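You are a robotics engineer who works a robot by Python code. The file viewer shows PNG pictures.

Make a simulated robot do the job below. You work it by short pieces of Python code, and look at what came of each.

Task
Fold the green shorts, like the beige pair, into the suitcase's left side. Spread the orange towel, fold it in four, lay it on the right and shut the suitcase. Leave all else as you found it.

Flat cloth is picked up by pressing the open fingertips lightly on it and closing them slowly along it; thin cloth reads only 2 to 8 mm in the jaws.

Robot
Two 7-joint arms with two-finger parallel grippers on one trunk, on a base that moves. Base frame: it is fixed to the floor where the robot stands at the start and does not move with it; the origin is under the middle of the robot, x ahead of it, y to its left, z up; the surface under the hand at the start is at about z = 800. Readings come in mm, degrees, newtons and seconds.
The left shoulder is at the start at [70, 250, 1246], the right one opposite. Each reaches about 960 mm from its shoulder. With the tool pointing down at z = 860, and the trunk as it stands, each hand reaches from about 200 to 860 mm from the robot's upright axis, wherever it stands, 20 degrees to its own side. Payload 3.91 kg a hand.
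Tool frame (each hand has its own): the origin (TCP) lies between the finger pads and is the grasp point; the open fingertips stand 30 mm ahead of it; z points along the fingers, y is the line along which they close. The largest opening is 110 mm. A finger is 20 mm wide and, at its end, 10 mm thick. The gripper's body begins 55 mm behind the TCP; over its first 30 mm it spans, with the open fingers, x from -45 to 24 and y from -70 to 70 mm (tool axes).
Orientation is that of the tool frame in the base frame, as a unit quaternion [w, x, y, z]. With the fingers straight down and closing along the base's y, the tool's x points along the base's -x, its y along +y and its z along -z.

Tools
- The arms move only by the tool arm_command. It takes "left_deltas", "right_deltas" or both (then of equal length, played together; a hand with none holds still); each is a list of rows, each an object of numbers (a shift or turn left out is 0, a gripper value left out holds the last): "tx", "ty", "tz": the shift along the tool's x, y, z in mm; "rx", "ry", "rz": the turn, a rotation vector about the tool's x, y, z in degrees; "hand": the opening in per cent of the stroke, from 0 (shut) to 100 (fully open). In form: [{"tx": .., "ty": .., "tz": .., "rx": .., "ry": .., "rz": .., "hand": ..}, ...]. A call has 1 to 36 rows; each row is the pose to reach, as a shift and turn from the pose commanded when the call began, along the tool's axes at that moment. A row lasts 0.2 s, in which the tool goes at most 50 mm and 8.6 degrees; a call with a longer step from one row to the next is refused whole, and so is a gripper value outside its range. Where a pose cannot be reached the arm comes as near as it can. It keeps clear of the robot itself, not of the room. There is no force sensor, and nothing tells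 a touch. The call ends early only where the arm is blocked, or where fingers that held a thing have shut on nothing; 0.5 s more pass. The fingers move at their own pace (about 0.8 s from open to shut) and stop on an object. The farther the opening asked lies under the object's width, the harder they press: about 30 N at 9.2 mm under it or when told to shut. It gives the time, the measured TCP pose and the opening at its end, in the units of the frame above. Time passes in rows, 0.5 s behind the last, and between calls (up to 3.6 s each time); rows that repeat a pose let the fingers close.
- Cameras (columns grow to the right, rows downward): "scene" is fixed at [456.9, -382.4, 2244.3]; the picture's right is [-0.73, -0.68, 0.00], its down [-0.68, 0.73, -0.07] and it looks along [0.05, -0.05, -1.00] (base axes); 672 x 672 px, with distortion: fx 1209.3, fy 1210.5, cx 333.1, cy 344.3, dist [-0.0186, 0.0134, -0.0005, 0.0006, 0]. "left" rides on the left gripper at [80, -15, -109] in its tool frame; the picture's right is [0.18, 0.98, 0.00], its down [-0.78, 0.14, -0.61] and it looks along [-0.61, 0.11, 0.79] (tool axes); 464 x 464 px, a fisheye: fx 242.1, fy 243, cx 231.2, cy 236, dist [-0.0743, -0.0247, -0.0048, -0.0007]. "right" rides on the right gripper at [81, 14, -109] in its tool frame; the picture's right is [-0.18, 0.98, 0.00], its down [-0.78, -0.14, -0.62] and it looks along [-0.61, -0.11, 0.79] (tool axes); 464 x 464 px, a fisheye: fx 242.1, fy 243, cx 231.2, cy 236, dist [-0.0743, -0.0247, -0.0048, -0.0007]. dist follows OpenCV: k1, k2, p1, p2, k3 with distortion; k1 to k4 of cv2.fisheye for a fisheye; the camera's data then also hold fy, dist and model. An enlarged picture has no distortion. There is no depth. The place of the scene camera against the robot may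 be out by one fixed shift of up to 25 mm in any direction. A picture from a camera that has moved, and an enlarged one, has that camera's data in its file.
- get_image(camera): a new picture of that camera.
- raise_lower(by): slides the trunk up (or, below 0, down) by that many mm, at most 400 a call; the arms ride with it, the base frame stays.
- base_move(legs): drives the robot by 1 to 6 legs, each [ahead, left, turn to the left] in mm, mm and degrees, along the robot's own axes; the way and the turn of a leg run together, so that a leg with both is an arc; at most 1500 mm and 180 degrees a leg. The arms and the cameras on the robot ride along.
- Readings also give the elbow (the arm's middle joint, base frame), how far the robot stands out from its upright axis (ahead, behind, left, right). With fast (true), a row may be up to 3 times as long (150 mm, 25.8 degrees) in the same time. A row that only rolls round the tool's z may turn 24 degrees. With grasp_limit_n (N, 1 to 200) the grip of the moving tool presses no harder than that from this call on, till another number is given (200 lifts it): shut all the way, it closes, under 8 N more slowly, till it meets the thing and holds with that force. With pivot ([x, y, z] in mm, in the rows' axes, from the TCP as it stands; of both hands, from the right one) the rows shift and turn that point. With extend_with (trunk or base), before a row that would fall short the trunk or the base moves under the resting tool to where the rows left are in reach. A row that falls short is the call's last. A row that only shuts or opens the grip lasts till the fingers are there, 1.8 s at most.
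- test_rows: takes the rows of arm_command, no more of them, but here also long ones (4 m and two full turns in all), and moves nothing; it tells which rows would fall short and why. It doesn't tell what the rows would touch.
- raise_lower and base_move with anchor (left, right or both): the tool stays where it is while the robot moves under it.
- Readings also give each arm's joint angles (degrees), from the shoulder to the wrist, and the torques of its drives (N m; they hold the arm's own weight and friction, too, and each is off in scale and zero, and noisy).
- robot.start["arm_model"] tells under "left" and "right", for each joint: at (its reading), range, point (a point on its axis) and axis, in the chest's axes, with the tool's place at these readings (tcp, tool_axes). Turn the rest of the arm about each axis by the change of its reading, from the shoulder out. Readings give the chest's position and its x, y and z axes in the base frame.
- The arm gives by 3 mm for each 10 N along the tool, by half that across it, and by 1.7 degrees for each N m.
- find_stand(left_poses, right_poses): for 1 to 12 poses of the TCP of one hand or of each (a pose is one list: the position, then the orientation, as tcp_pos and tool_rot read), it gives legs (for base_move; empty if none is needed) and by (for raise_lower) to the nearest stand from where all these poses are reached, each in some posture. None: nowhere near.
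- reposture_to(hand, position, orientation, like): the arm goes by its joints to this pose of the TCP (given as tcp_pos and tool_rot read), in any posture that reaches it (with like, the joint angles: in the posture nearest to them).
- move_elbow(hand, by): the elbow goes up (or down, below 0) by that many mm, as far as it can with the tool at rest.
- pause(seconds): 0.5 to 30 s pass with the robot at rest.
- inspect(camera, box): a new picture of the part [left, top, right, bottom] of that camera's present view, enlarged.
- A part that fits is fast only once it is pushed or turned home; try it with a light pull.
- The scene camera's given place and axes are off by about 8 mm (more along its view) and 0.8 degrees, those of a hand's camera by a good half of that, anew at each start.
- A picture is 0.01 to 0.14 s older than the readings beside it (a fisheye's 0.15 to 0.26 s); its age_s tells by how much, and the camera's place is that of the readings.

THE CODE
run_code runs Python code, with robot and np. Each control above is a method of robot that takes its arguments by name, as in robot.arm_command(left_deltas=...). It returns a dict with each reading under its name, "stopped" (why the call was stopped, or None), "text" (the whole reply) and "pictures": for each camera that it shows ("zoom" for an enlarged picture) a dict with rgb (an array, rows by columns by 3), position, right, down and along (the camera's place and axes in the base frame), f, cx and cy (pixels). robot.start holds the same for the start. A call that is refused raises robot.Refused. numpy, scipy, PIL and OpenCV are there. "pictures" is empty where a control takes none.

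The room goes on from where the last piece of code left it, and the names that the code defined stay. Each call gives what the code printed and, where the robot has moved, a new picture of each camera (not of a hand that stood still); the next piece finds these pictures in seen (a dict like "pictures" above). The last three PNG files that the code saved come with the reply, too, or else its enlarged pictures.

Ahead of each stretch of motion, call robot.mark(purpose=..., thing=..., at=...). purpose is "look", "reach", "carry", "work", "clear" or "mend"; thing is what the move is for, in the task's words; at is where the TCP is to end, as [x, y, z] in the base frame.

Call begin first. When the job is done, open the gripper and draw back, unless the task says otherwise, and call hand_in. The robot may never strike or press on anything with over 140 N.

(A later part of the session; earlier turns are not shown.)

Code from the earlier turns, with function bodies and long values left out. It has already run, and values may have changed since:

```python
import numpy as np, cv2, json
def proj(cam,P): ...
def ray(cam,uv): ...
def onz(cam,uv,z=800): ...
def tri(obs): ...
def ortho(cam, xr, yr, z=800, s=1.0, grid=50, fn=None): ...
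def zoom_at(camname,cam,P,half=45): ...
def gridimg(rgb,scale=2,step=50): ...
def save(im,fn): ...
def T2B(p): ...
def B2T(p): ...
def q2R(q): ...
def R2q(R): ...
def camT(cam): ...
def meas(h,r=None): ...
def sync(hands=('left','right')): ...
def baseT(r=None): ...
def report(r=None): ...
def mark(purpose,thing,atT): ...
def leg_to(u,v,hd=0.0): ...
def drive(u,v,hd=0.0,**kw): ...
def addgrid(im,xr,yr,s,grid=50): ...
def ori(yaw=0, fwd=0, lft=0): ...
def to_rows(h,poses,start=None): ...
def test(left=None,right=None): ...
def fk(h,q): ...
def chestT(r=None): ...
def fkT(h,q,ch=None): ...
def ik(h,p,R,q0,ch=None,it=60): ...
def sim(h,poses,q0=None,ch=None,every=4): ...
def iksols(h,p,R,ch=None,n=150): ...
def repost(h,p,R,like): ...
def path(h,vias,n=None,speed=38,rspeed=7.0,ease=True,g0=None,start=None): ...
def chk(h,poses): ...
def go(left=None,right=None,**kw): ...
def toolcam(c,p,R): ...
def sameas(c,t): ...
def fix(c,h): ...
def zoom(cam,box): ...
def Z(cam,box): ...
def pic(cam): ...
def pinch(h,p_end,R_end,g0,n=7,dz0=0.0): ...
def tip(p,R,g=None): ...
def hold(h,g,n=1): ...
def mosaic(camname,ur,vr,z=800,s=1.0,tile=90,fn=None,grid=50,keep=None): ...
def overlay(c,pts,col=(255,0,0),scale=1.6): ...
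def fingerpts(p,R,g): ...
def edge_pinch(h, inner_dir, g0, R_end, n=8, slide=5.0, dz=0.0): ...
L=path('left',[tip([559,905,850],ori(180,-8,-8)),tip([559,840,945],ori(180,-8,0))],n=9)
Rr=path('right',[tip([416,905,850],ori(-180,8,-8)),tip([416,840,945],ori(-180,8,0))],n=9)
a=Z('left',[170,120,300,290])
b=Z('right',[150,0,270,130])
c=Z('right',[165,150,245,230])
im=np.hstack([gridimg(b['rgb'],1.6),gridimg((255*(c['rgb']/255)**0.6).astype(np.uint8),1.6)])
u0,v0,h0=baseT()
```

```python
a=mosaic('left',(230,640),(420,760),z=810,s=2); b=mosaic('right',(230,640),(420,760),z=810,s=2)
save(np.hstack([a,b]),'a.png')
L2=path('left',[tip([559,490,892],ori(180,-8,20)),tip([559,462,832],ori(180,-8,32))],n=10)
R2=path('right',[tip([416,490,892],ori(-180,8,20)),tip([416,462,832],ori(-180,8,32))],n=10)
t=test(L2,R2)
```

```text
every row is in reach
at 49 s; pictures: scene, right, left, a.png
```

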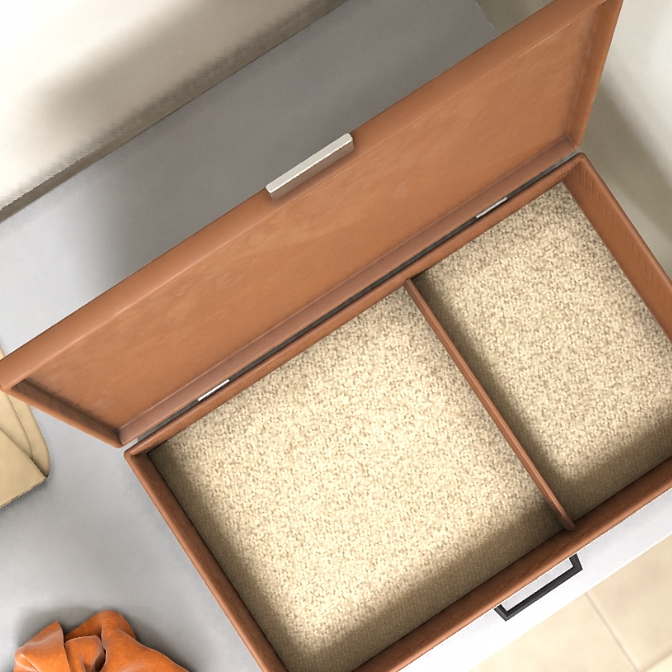

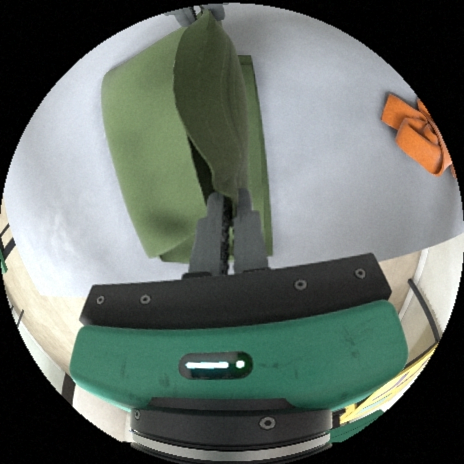

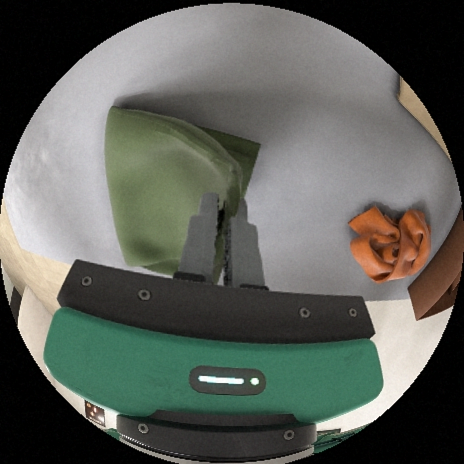

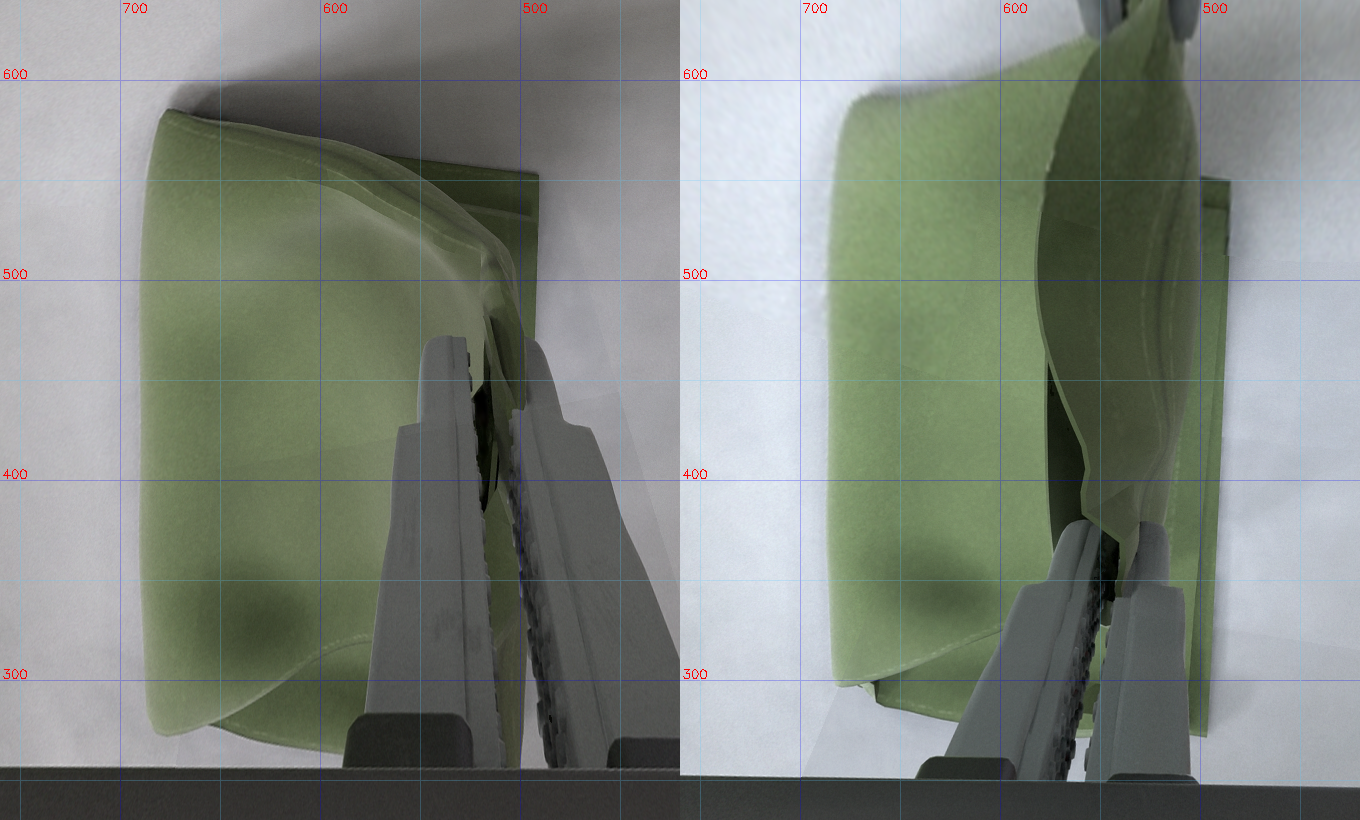

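```python
L2=path('left',[tip([561,495,890],ori(180,-8,20)),tip([561,469,832],ori(180,-8,33))],n=10)
R2=path('right',[tip([416,495,890],ori(-180,8,20)),tip([416,469,832],ori(-180,8,33))],n=10)
mark('work','green shorts',L2[-1][0])
r=go(L2,R2)
```

```text
L (np.float64(21.4), np.float64(3.9), 10)
R (np.float64(21.6), np.float64(4.0), 10)
t 51.8 stopped: None base [-1.110e+02  4.056e+02 -2.000e-01] chest z 1247.9
  left [564.9 455.8 856.9] z [-0.13  0.54 -0.83] y [-0.04 -0.84 -0.54] w 6.2  d=[-0.   3.1  0. ] da=0.2
     q [80.7, -6.6, -119.3, 43.4, -90.2, 94.7, 52.3] tq [27.48, -1.25, 5.19, -2.98, -0.43, 0.23, -0.12] elbow [ 352.  595. 1175.]
  right [412.2 453.  857.9] z [ 0.13  0.54 -0.83] y [ 0.04 -0.84 -0.54] w 4.4  d=[0.1 0.3 1. ] da=0.2
     q [66.2, 26.2, -96.2, 102.0, -117.5, 45.0, 80.6] tq [21.84, -3.53, 6.49, 4.66, 0.06, -0.69, 0.11] elbow [ 2.970e+02 -1.000e+00  1.098e+03]
at 52 s; pictures: scene, right, left
```

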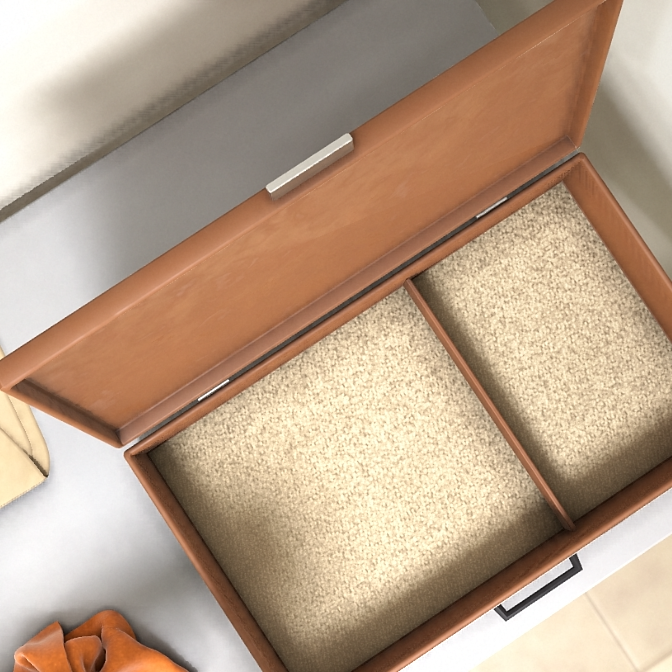

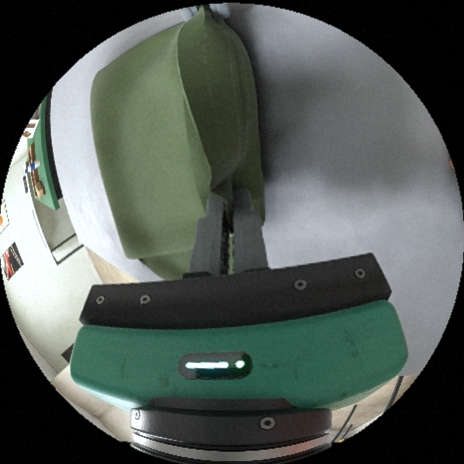

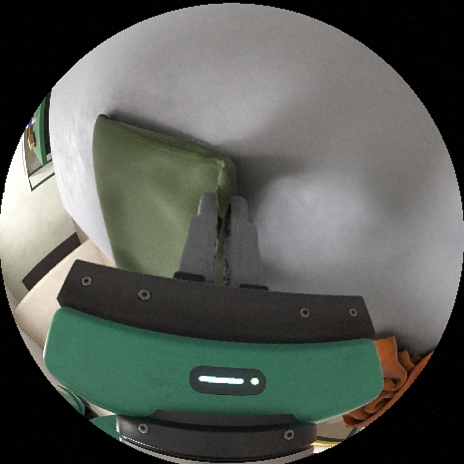

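```python
L=hold('left',16)+hold('left',28)+path('left',[tip([561,446,827],ori(180,-8,18),28),tip([561,420,830],ori(180,-8,7),32),tip([558,450,905],ori(180,-7,0),50),tip([556,560,975],ori(180,-6,-6),70)],n=15,g0=28)
Rr=hold('right',16)+hold('right',28)+path('right',[tip([416,446,827],ori(-180,8,18),28),tip([416,420,830],ori(-180,8,7),32),tip([400,450,905],ori(-180,6,0),50),tip([360,560,975],ori(-180,3,-6),70)],n=15,g0=28)
print(chk('left',L),chk('right',Rr))
t=test(L,Rr)
if 'every row' in t['text']:
    mark('clear','green shorts',L[-1][0])
    r=go(L,Rr)
    a=mosaic('left',(230,640),(390,730),z=818,s=2); b=mosaic('right',(230,640),(390,730),z=818,s=2)
    save(np.hstack([a,b]),'a.png')
```

```text
(np.float64(32.7), np.float64(5.0), 17) (np.float64(34.0), np.float64(5.1), 17)
every row is in reach
L (np.float64(32.7), np.float64(5.0), 17)
R (np.float64(34.0), np.float64(5.1), 17)
t 66.0 stopped: None base [-1.109e+02  4.057e+02 -2.000e-01] chest z 1249.1
  left [ 559.2  567.  1004.1] z [-0.1  -0.11 -0.99] y [ 0.01 -0.99  0.11] w 68.3  d=[ 0.1  3.9 -0.6] da=0.2
     q [91.5, 31.0, -100.5, 79.8, -78.5, 79.9, 47.3] tq [25.69, -0.78, 9.13, -1.25, 0.14, -0.1, -0.08] elbow [ 318.  847. 1255.]
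  right [ 358.1  566.1 1004.4] z [ 0.05 -0.11 -0.99] y [ 0.   -0.99  0.11] w 68.3  d=[-0.4  3.  -0.4] da=0.3
     q [86.4, -5.5, -94.4, 89.8, -96.3, 92.5, 95.4] tq [23.76, -3.56, 8.03, 0.43, -0.14, -0.17, 0.05] elbow [ 358.  217. 1223.]
at 66 s; pictures: scene, right, left, a.png
```

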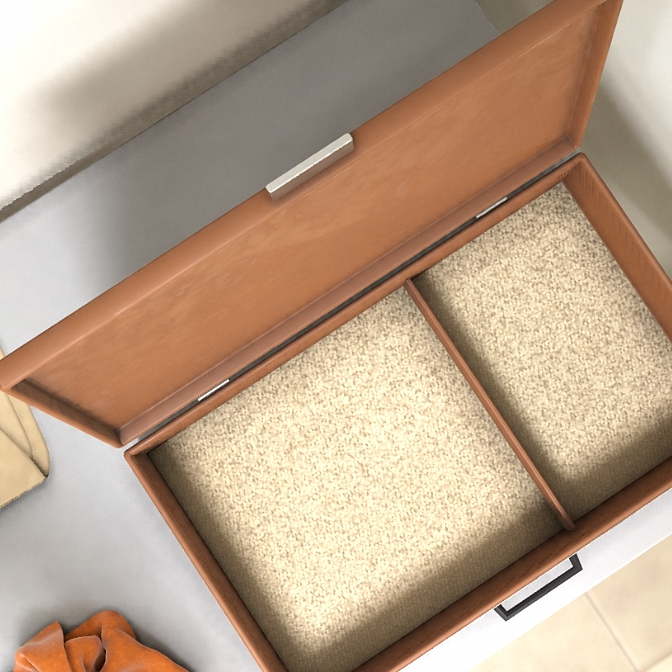

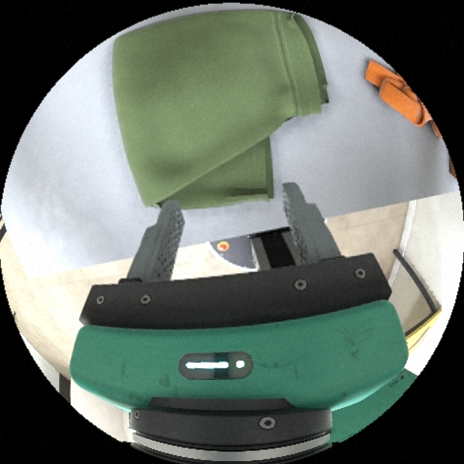

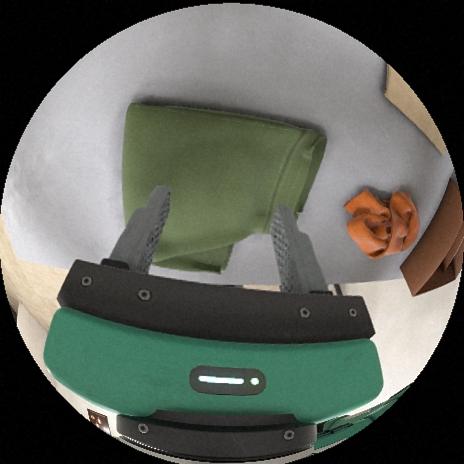

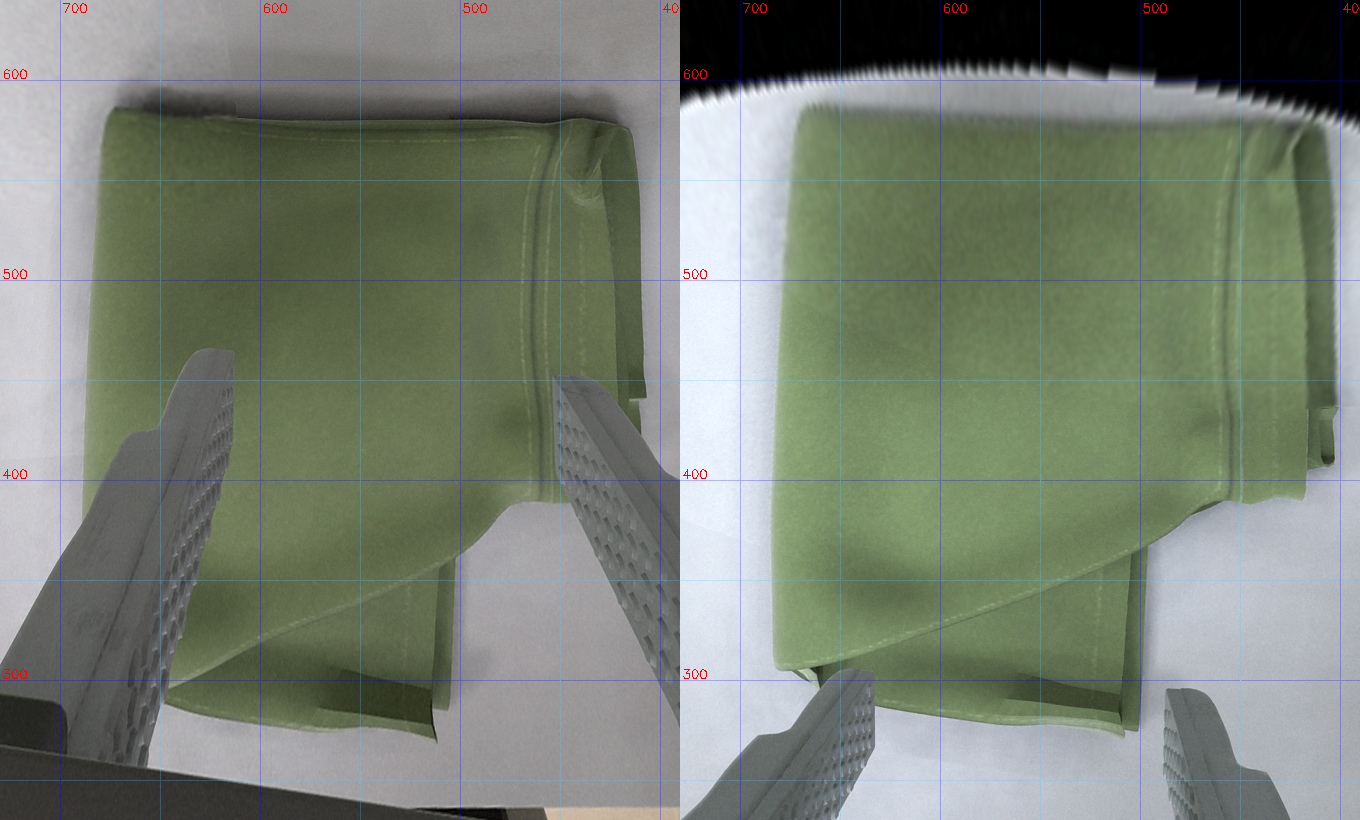

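```python
sync()
OLb=ori(178,0,-12); ORb=ori(-182,0,-12)
pLb=np.array([550,654,808]); pRb=np.array([345,661,808])
L=path('left',[tip(pLb+[0,-10,80],OLb,64),tip(pLb+[0,0,25],OLb,64),tip(pLb,OLb,64)],n=10)
Rr=path('right',[tip(pRb+[0,-10,80],ORb,64),tip(pRb+[0,0,25],ORb,64),tip(pRb,ORb,64)],n=10)
t=test(L,Rr)
sim('right',Rr,every=5)
cl=pic('left');cr=pic('right')
save(np.hstack([overlay(cl,fingerpts(pLb,OLb,64)+fingerpts(pRb,ORb,64)),overlay(cr,fingerpts(pLb,OLb,64)+fingerpts(pRb,ORb,64))]),'a.png')
```

```text
right hand would fall short: row 7, 8, 9, 10 (row 7: the arm would meet the robot's body; short by 20.0 mm and 0.0 degrees; the last pose is in reach with the trunk moved by -200.0 mm; with extend_with the robot looks for a place from which the rows are in reach)
right 4 [345. 650. 934.] [ 79. -20. -99.  68. -98.  93.  92.] err 0.0 0.0 elbow [ 325.  321. 1177.]
right 6 [345. 664. 890.] [  70.  -23.  -95.   61. -109.   96.   88.] err 5.2 0.4 elbow [ 302.  337. 1123.]
right 7 [345. 667. 864.] [  64.  -23.  -92.   58. -117.   97.   85.] err 14.0 1.1 elbow [ 287.  337. 1089.]
right 8 [345. 667. 846.] [  61.  -23.  -91.   56. -120.   97.   84.] err 18.1 1.4 elbow [ 278.  336. 1073.]
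right 9 [345. 667. 837.] [  60.  -23.  -90.   55. -122.   96.   83.] err 20.6 1.6 elbow [ 275.  336. 1066.]
at 66 s; pictures: scene, a.png
```

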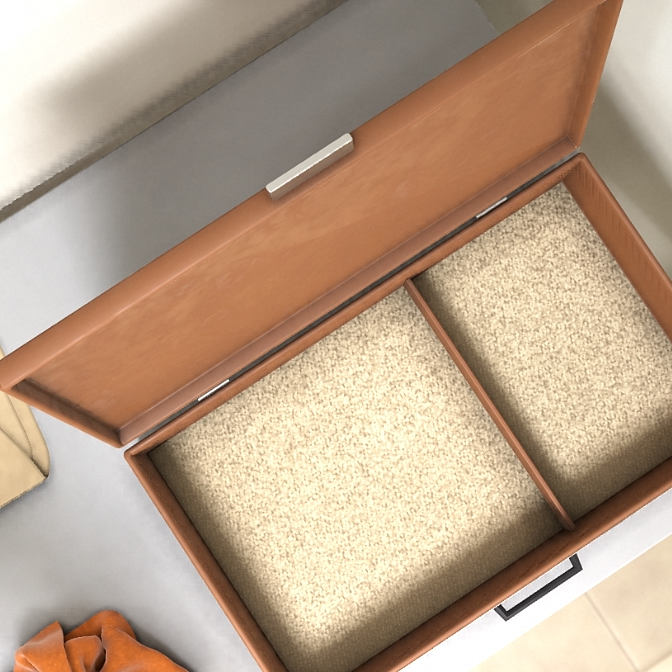

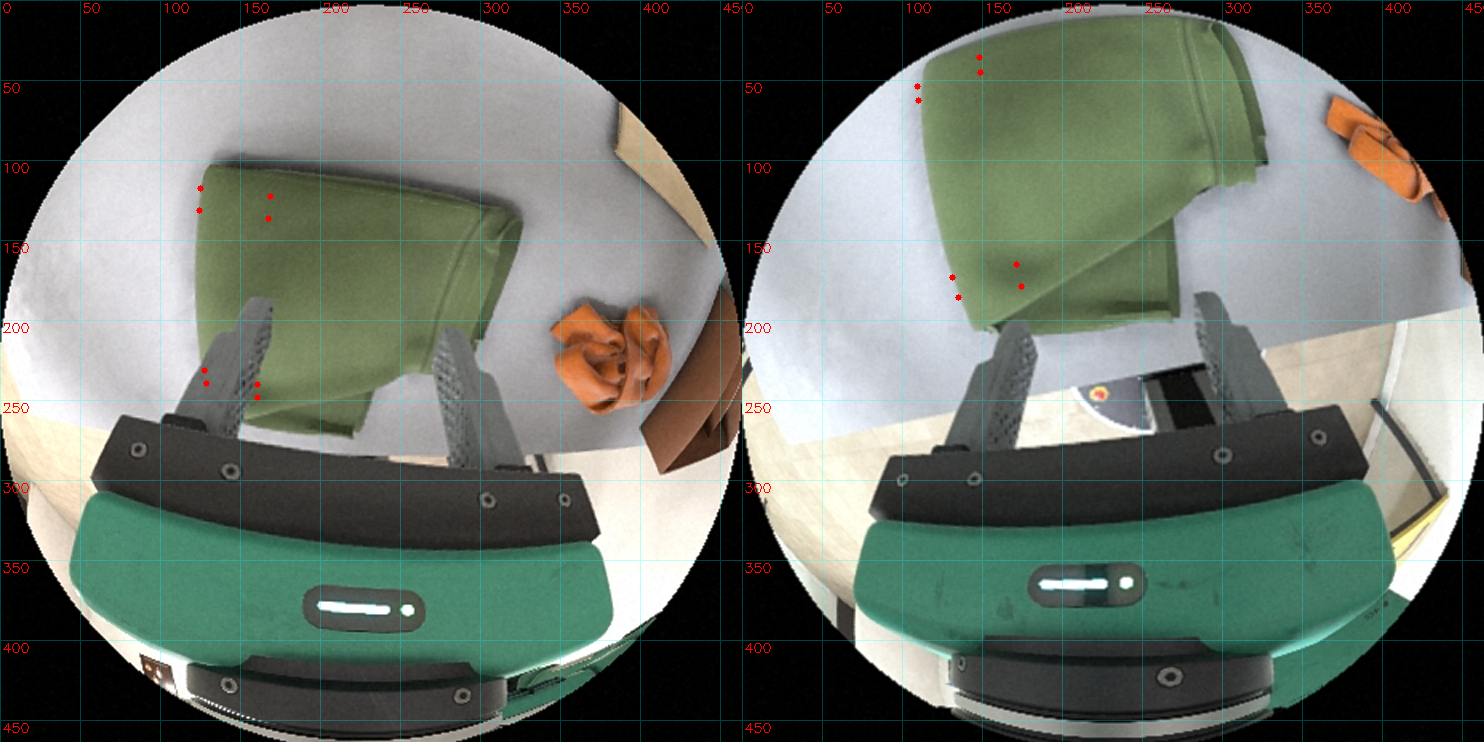

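```python
mark('reach','green shorts',[559,667,1004])
u0,v0,h0=baseT()
r=drive(u0,v0+100,0)
a=mosaic('left',(250,620),(560,760),z=815,s=2.2); b=mosaic('right',(250,620),(560,760),z=815,s=2.2)
save(np.hstack([a,b]),'a.png')
```

```text
leg [-0.2, 100.0, 0.2]
t 67.8 stopped: None base [-1.078e+02  5.140e+02 -4.000e-01] chest z 1249.2
  left [ 558.7  670.3 1003.7] z [-0.11 -0.11 -0.99] y [ 0.01 -0.99  0.11] w 68.3  d=[0. 0. 0.] da=0.0
     q [91.4, 30.9, -100.5, 79.8, -78.5, 79.9, 47.3] tq [26.08, -0.66, 9.25, -1.47, 0.08, -0.01, -0.04] elbow [ 317.  950. 1255.]
  right [ 358.1  669.1 1004.4] z [ 0.05 -0.11 -0.99] y [ 0.   -0.99  0.11] w 68.3  d=[0. 0. 0.] da=0.0
     q [86.4, -5.5, -94.4, 89.8, -96.3, 92.5, 95.4] tq [23.83, -3.66, 7.66, 1.03, -0.19, -0.2, 0.1] elbow [ 359.  319. 1223.]
at 68 s; pictures: scene, right, left, a.png
```

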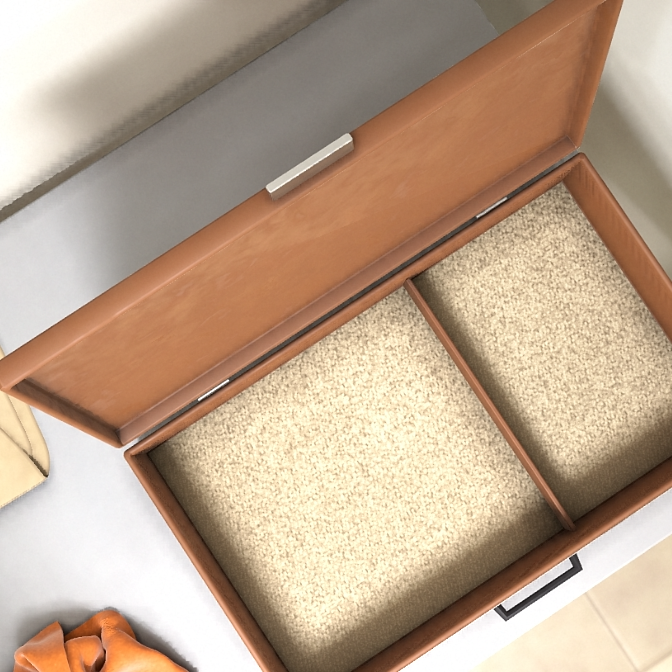

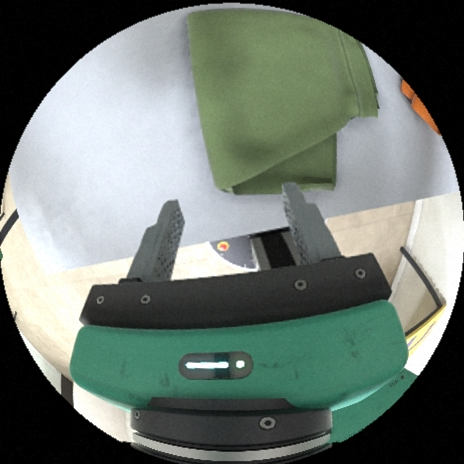

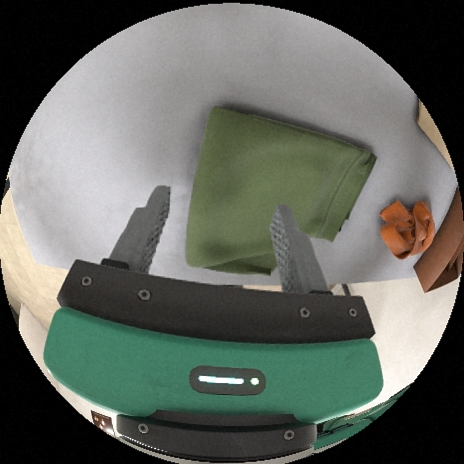

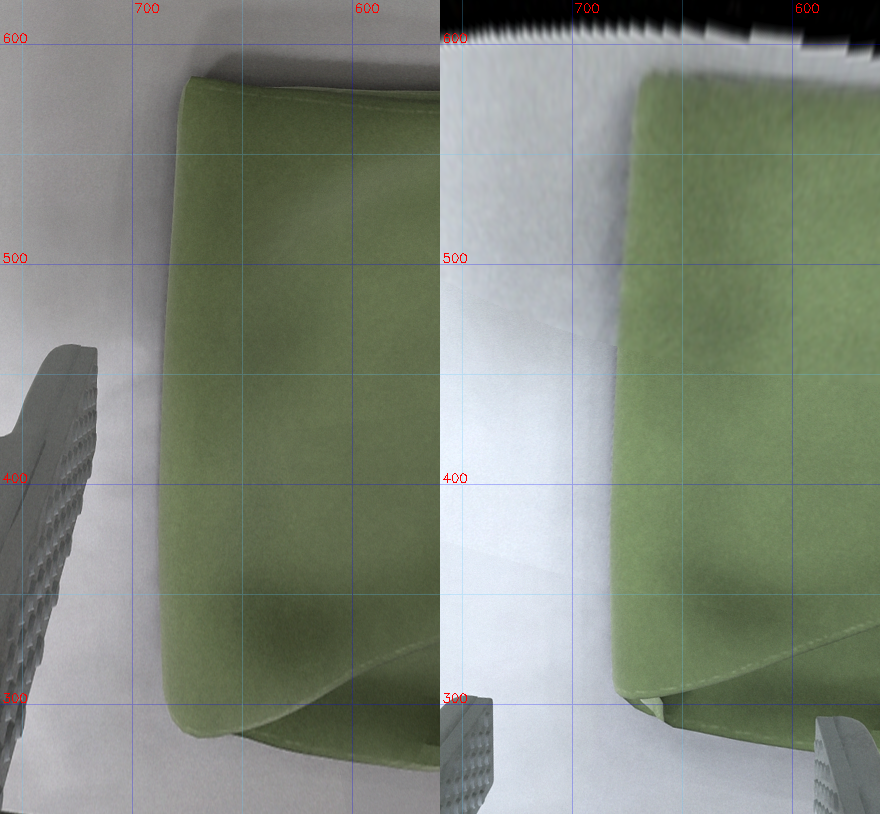

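```python
pLb=np.array([548,656,807.5]); pRb=np.array([345,659,807.5])
L=path('left',[tip(pLb+[0,4,40],OLb,64),tip(pLb,OLb,64)],n=9)
Rr=path('right',[tip(pRb+[0,4,40],ORb,64),tip(pRb,ORb,64)],n=9)
t=test(L,Rr)
if 'every row' in t['text']:
    mark('reach','green shorts',L[-1][0])
    r=go(L,Rr)
    a=Z('left',[150,120,310,280]); b=Z('right',[150,120,310,280])
    save(np.hstack([gridimg(a['rgb'],1.6),gridimg(b['rgb'],1.6)]),'a.png')
```

```text
every row is in reach
L (np.float64(23.2), np.float64(1.6), 9)
R (np.float64(23.3), np.float64(1.2), 9)
t 69.8 stopped: None base [-1.078e+02  5.139e+02 -4.000e-01] chest z 1249.7
  left [548.2 662.6 838.2] z [-0.   -0.2  -0.98] y [-0.03 -0.98  0.2 ] w 65.1  d=[0.2 0.4 1.4] da=0.3
     q [76.6, 30.8, -102.5, 77.6, -89.1, 59.9, 43.9] tq [22.44, 0.22, 7.54, 0.01, 0.05, -0.3, -0.16] elbow [ 305.  949. 1164.]
  right [345.1 665.9 839.5] z [ 0.   -0.2  -0.98] y [-0.03 -0.98  0.2 ] w 65.1  d=[0.1 0.6 2.7] da=0.5
     q [73.8, -9.8, -106.5, 78.5, -103.5, 85.4, 94.4] tq [18.24, -6.17, 3.96, 1.84, 0.08, -0.29, -0.05] elbow [ 337.  348. 1135.]
at 70 s; pictures: scene, right, left, a.png
```

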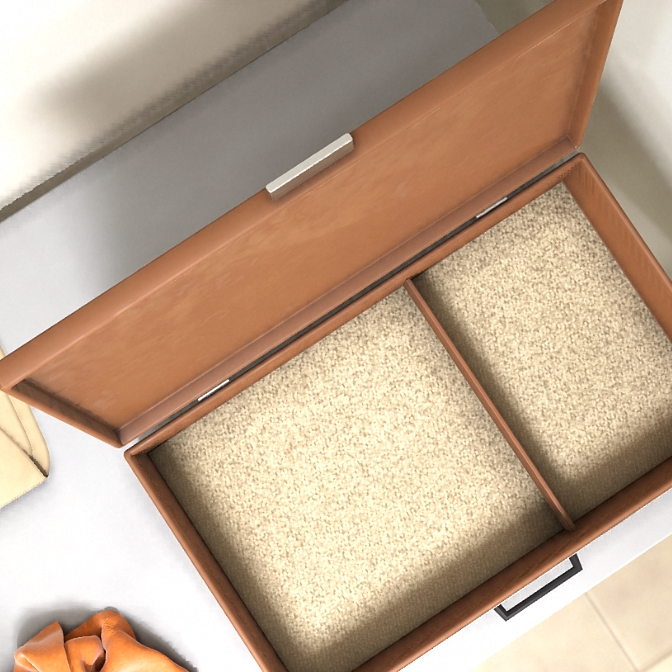

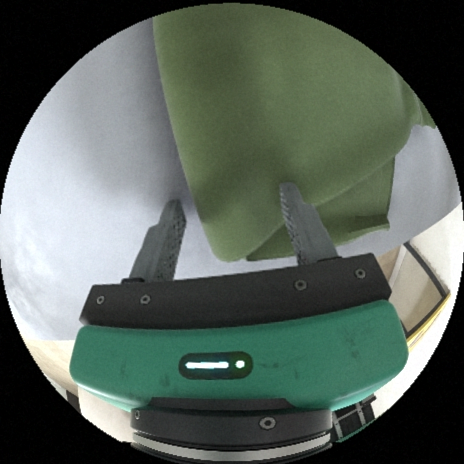

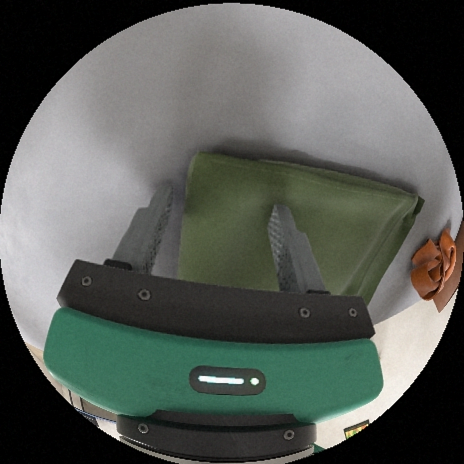

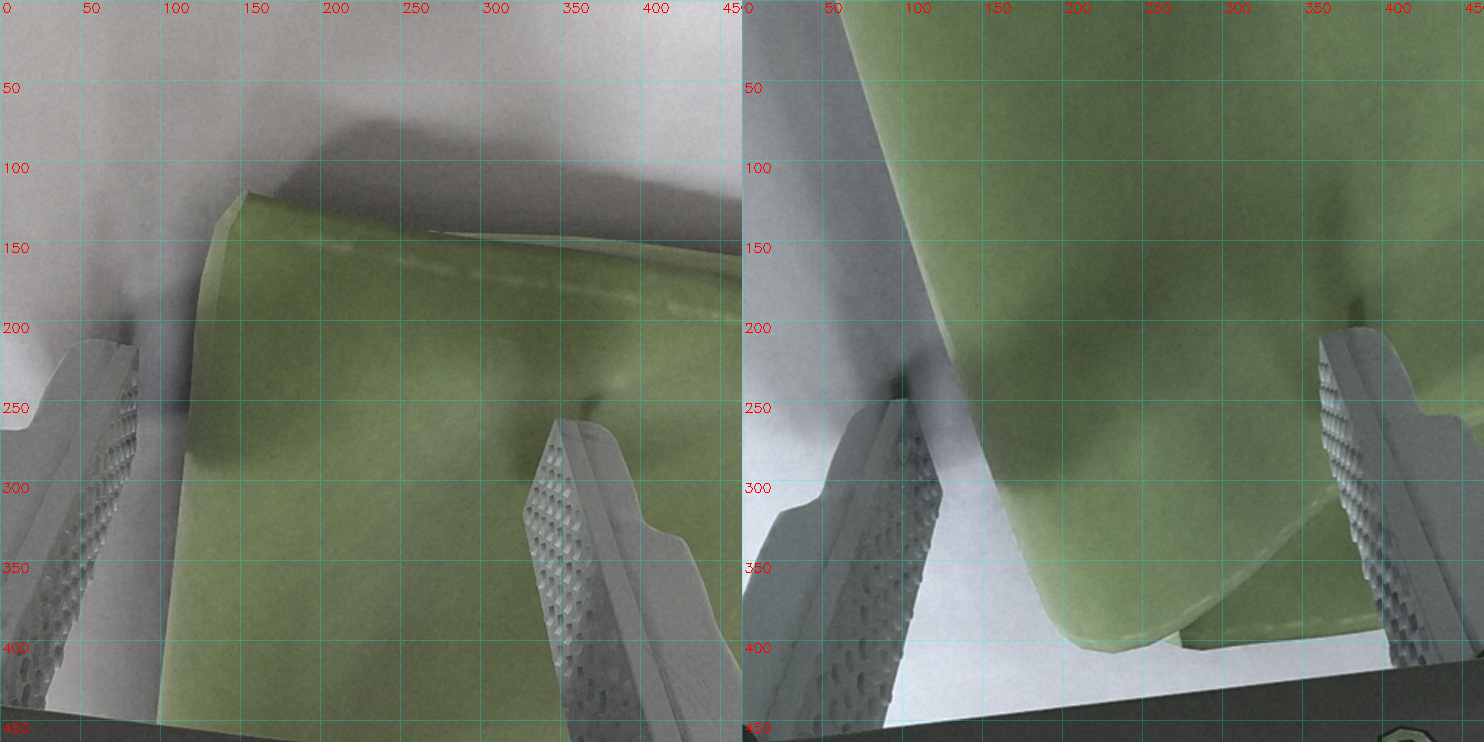

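```python
L=edge_pinch('left',[0,-1,0],64,ori(178,0,-15),n=9,slide=8,dz=-2); Rr=edge_pinch('right',[0,-1,0],64,ori(-182,0,-15),n=9,slide=8,dz=-1.5)
t=test(L,Rr)
if 'every row' in t['text']:
    mark('work','green shorts',L[-1][0])
    r=go(L,Rr)
    a=Z('left',[150,120,310,280]); b=Z('right',[150,120,310,280])
    save(np.hstack([gridimg(a['rgb'],1.6),gridimg(b['rgb'],1.6)]),'a.png')
```

```text
every row is in reach
L (np.float64(2.1), np.float64(0.3), 11)
R (np.float64(2.1), np.float64(0.3), 11)
t 72.3 stopped: None base [-1.079e+02  5.139e+02 -4.000e-01] chest z 1249.6
  left [547.2 645.5 842.1] z [-0.   -0.26 -0.97] y [-0.04 -0.96  0.26] w 8.5  d=[0.2 0.6 2.1] da=0.3
     q [76.5, 30.2, -102.2, 77.6, -86.7, 57.9, 42.8] tq [22.58, -0.07, 7.52, -0.45, 0.02, -0.26, -0.17] elbow [ 307.  945. 1162.]
  right [343.7 648.1 844. ] z [ 0.01 -0.26 -0.97] y [-0.03 -0.97  0.26] w 8.5  d=[-0.3  0.3  3.5] da=0.6
     q [74.7, -9.1, -107.4, 80.0, -102.7, 88.2, 95.2] tq [18.55, -6.41, 3.62, 1.47, 0.31, -0.54, 0.08] elbow [ 340.  343. 1141.]
at 72 s; pictures: scene, right, left, a.png
```

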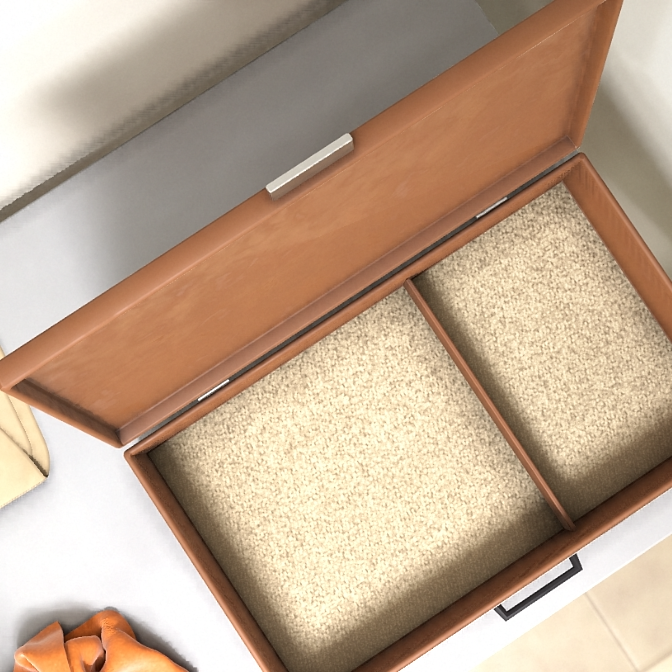

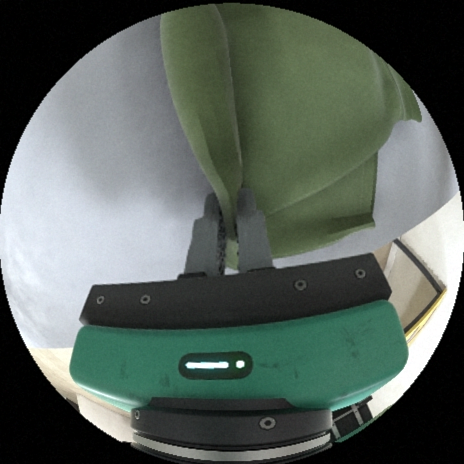

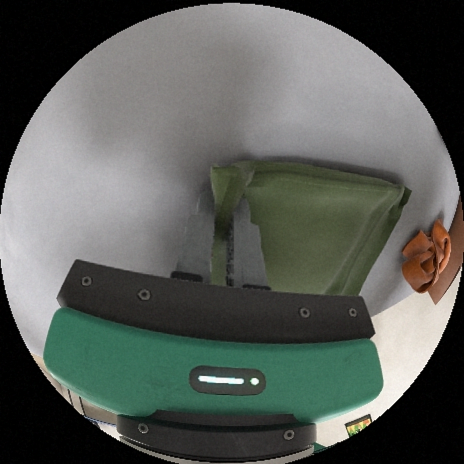

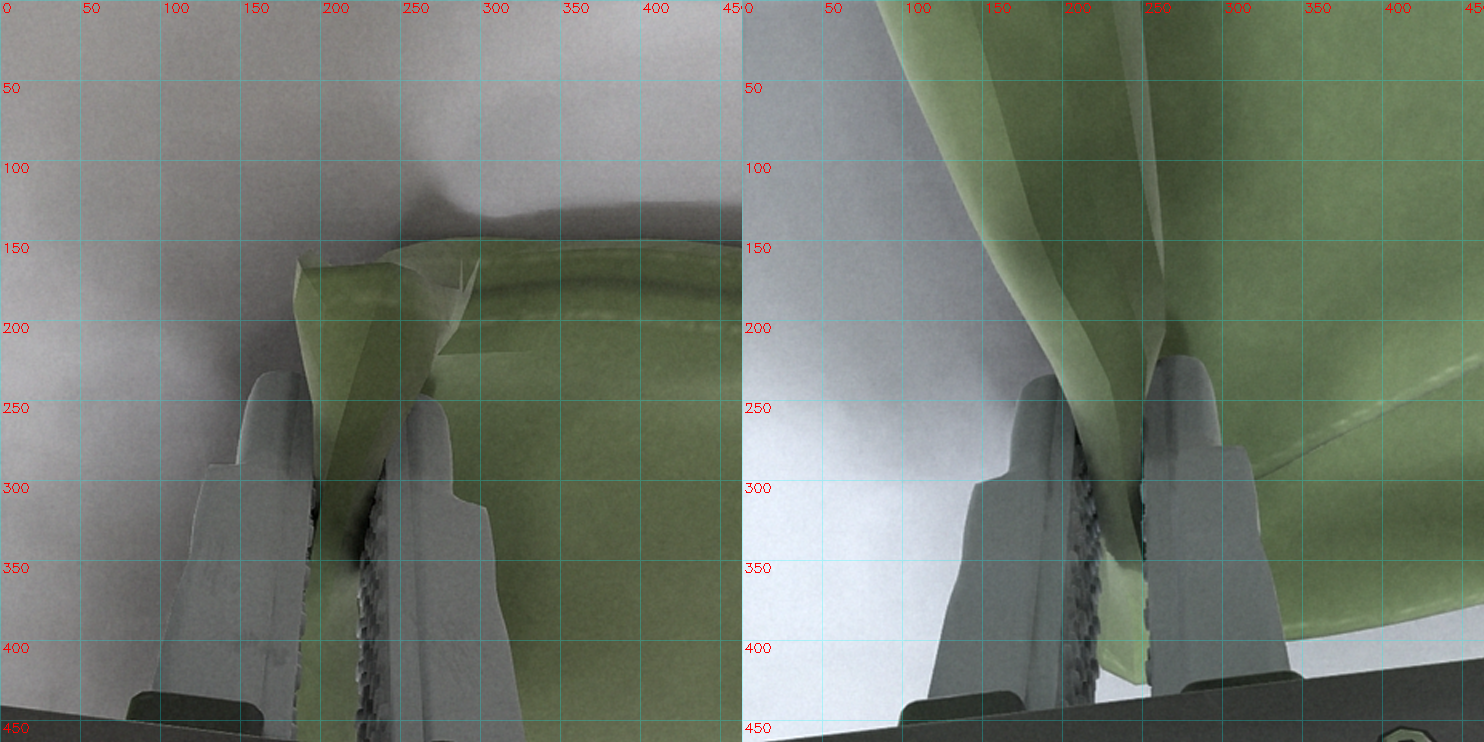

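```python
L=path('left',[tip([547,622,860],ori(178,0,-12)),tip([547,570,950],ori(178,0,-3))],n=9)
Rr=path('right',[tip([344,624,860],ori(-182,0,-12)),tip([344,572,950],ori(-182,0,-3))],n=9)
mark('carry','green shorts',L[-1][0])
r=go(L,Rr)
a=Z('left',[150,100,340,290]); b=Z('right',[160,130,340,310])
save(np.hstack([gridimg(a['rgb'],1.6),gridimg(b['rgb'],1.6)]),'a.png')
```

```text
L (np.float64(22.2), np.float64(1.8), 9)
R (np.float64(22.1), np.float64(1.8), 9)
t 74.7 stopped: None base [-1.079e+02  5.139e+02 -4.000e-01] chest z 1249.6
  left [546.7 571.1 979.5] z [ 0.   -0.06 -1.  ] y [-0.03 -1.    0.06] w 7.8  d=[-0.3 -0.5 -0.5] da=0.3
     q [90.2, 21.0, -101.9, 81.5, -86.9, 75.3, 58.1] tq [26.2, 0.11, 9.86, -1.14, -0.06, -0.14, -0.14] elbow [ 344.  887. 1247.]
  right [343.8 573.4 980.1] z [ 0.   -0.06 -1.  ] y [-0.03 -1.    0.06] w 7.6  d=[-0.2 -0.2  0.1] da=0.4
     q [84.3, 9.3, -96.0, 105.1, -97.3, 88.2, 98.2] tq [23.96, -3.26, 7.7, 1.75, -0.05, -0.25, 0.11] elbow [ 359.  216. 1208.]
at 75 s; pictures: scene, right, left, a.png
```

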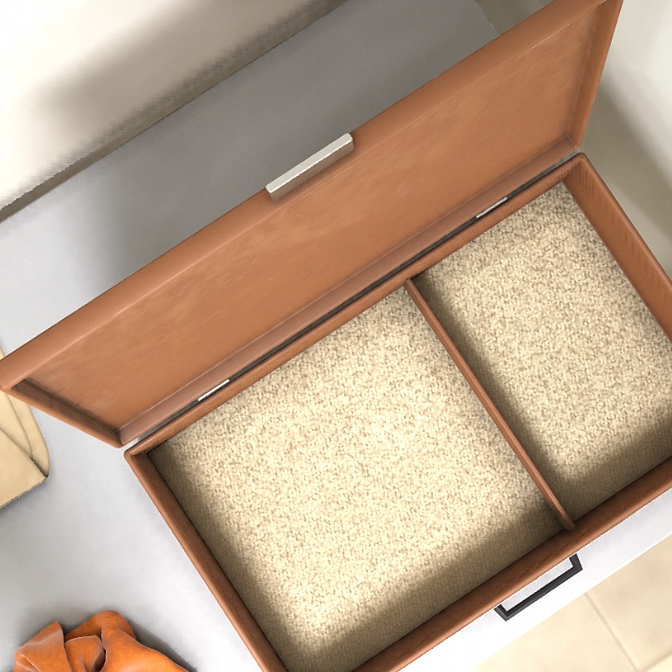

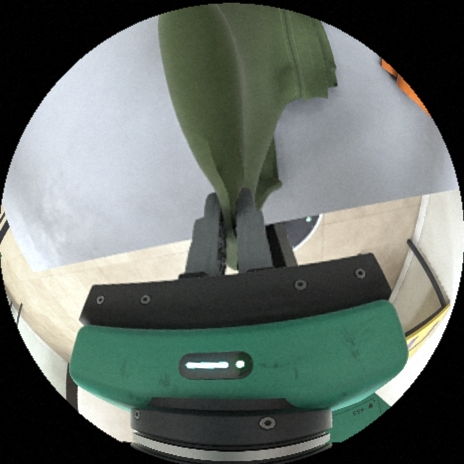

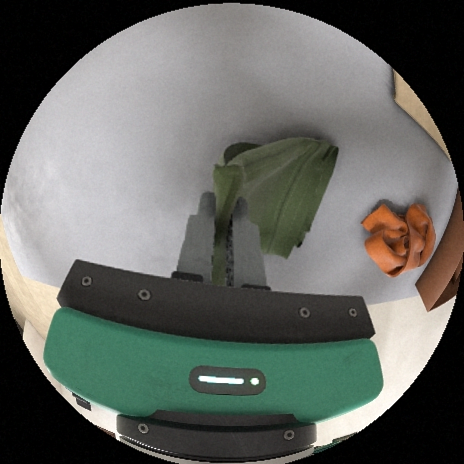

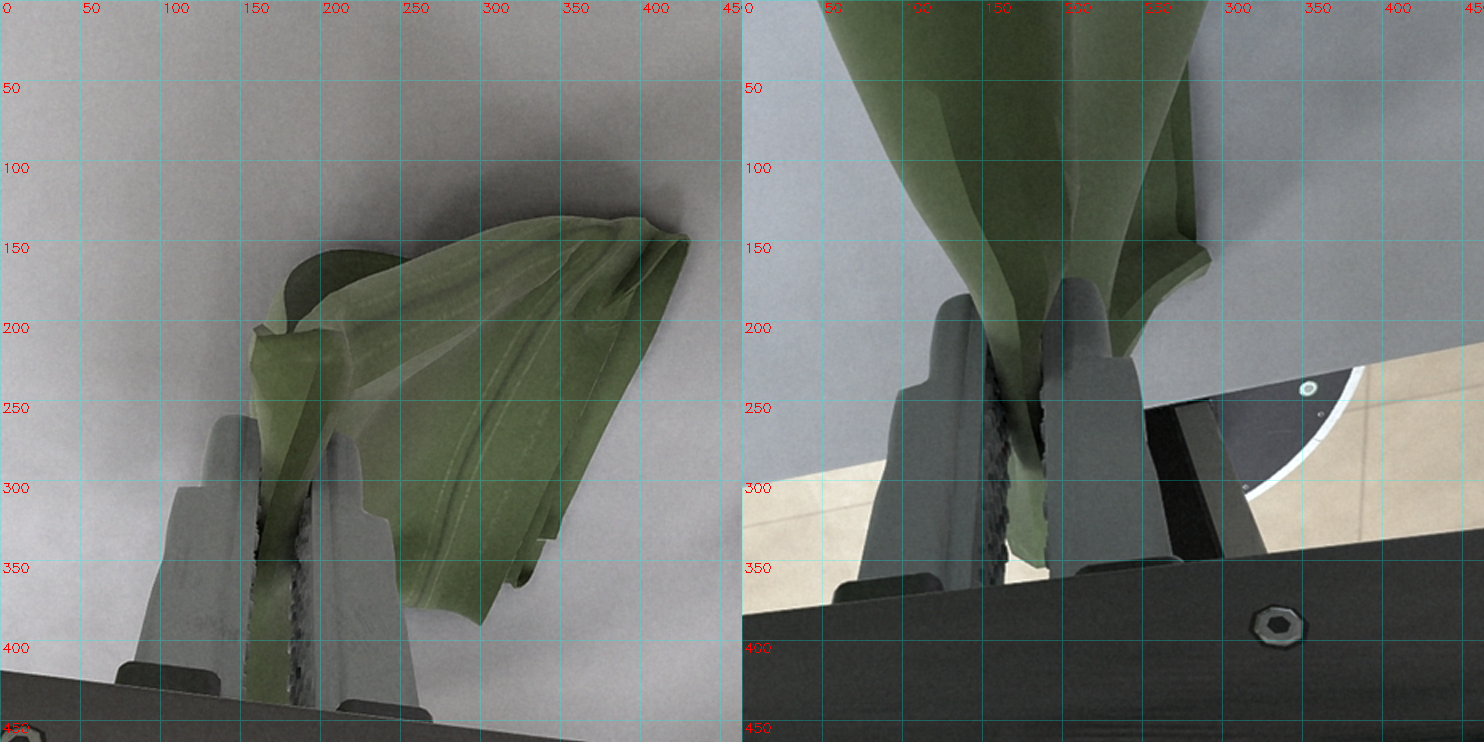

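```python
L=path('left',[tip([547,540,1020],ori(178,0,0)),tip([547,530,1075],ori(178,0,0))],n=7)
Rr=path('right',[tip([344,542,1020],ori(-182,0,0)),tip([344,532,1075],ori(-182,0,0))],n=7)
mark('carry','green shorts',L[-1][0])
r=go(L,Rr)
a=Z('left',[170,130,310,270]); b=Z('right',[170,110,320,260])
save(np.hstack([gridimg(a['rgb'],1.6),gridimg(b['rgb'],1.6)]),'a.png')
```

```text
L (np.float64(25.3), np.float64(1.0), 7)
R (np.float64(25.3), np.float64(1.0), 7)
t 77.7 stopped: None base [-1.079e+02  5.139e+02 -4.000e-01] chest z 1248.7
  left [ 545.9  530.3 1105.2] z [ 0.  0. -1.] y [-0.03 -1.    0.  ] w 7.8  d=[-1.1  0.3  0.2] da=0.0
     q [100.2, 15.2, -98.2, 78.2, -79.5, 86.6, 59.9] tq [27.15, 0.14, 9.96, -2.6, -0.04, -0.03, -0.1] elbow [ 348.  847. 1316.]
  right [ 343.7  533.  1104.4] z [-0. -0. -1.] y [-0.03 -1.    0.  ] w 7.6  d=[-0.3  1.  -0.6] da=0.3
     q [92.9, 16.9, -85.6, 111.8, -85.5, 94.0, 96.9] tq [23.7, -2.94, 7.72, -0.72, 0.03, -0.3, 0.11] elbow [ 351.  164. 1271.]
at 78 s; pictures: scene, right, left, a.png
```

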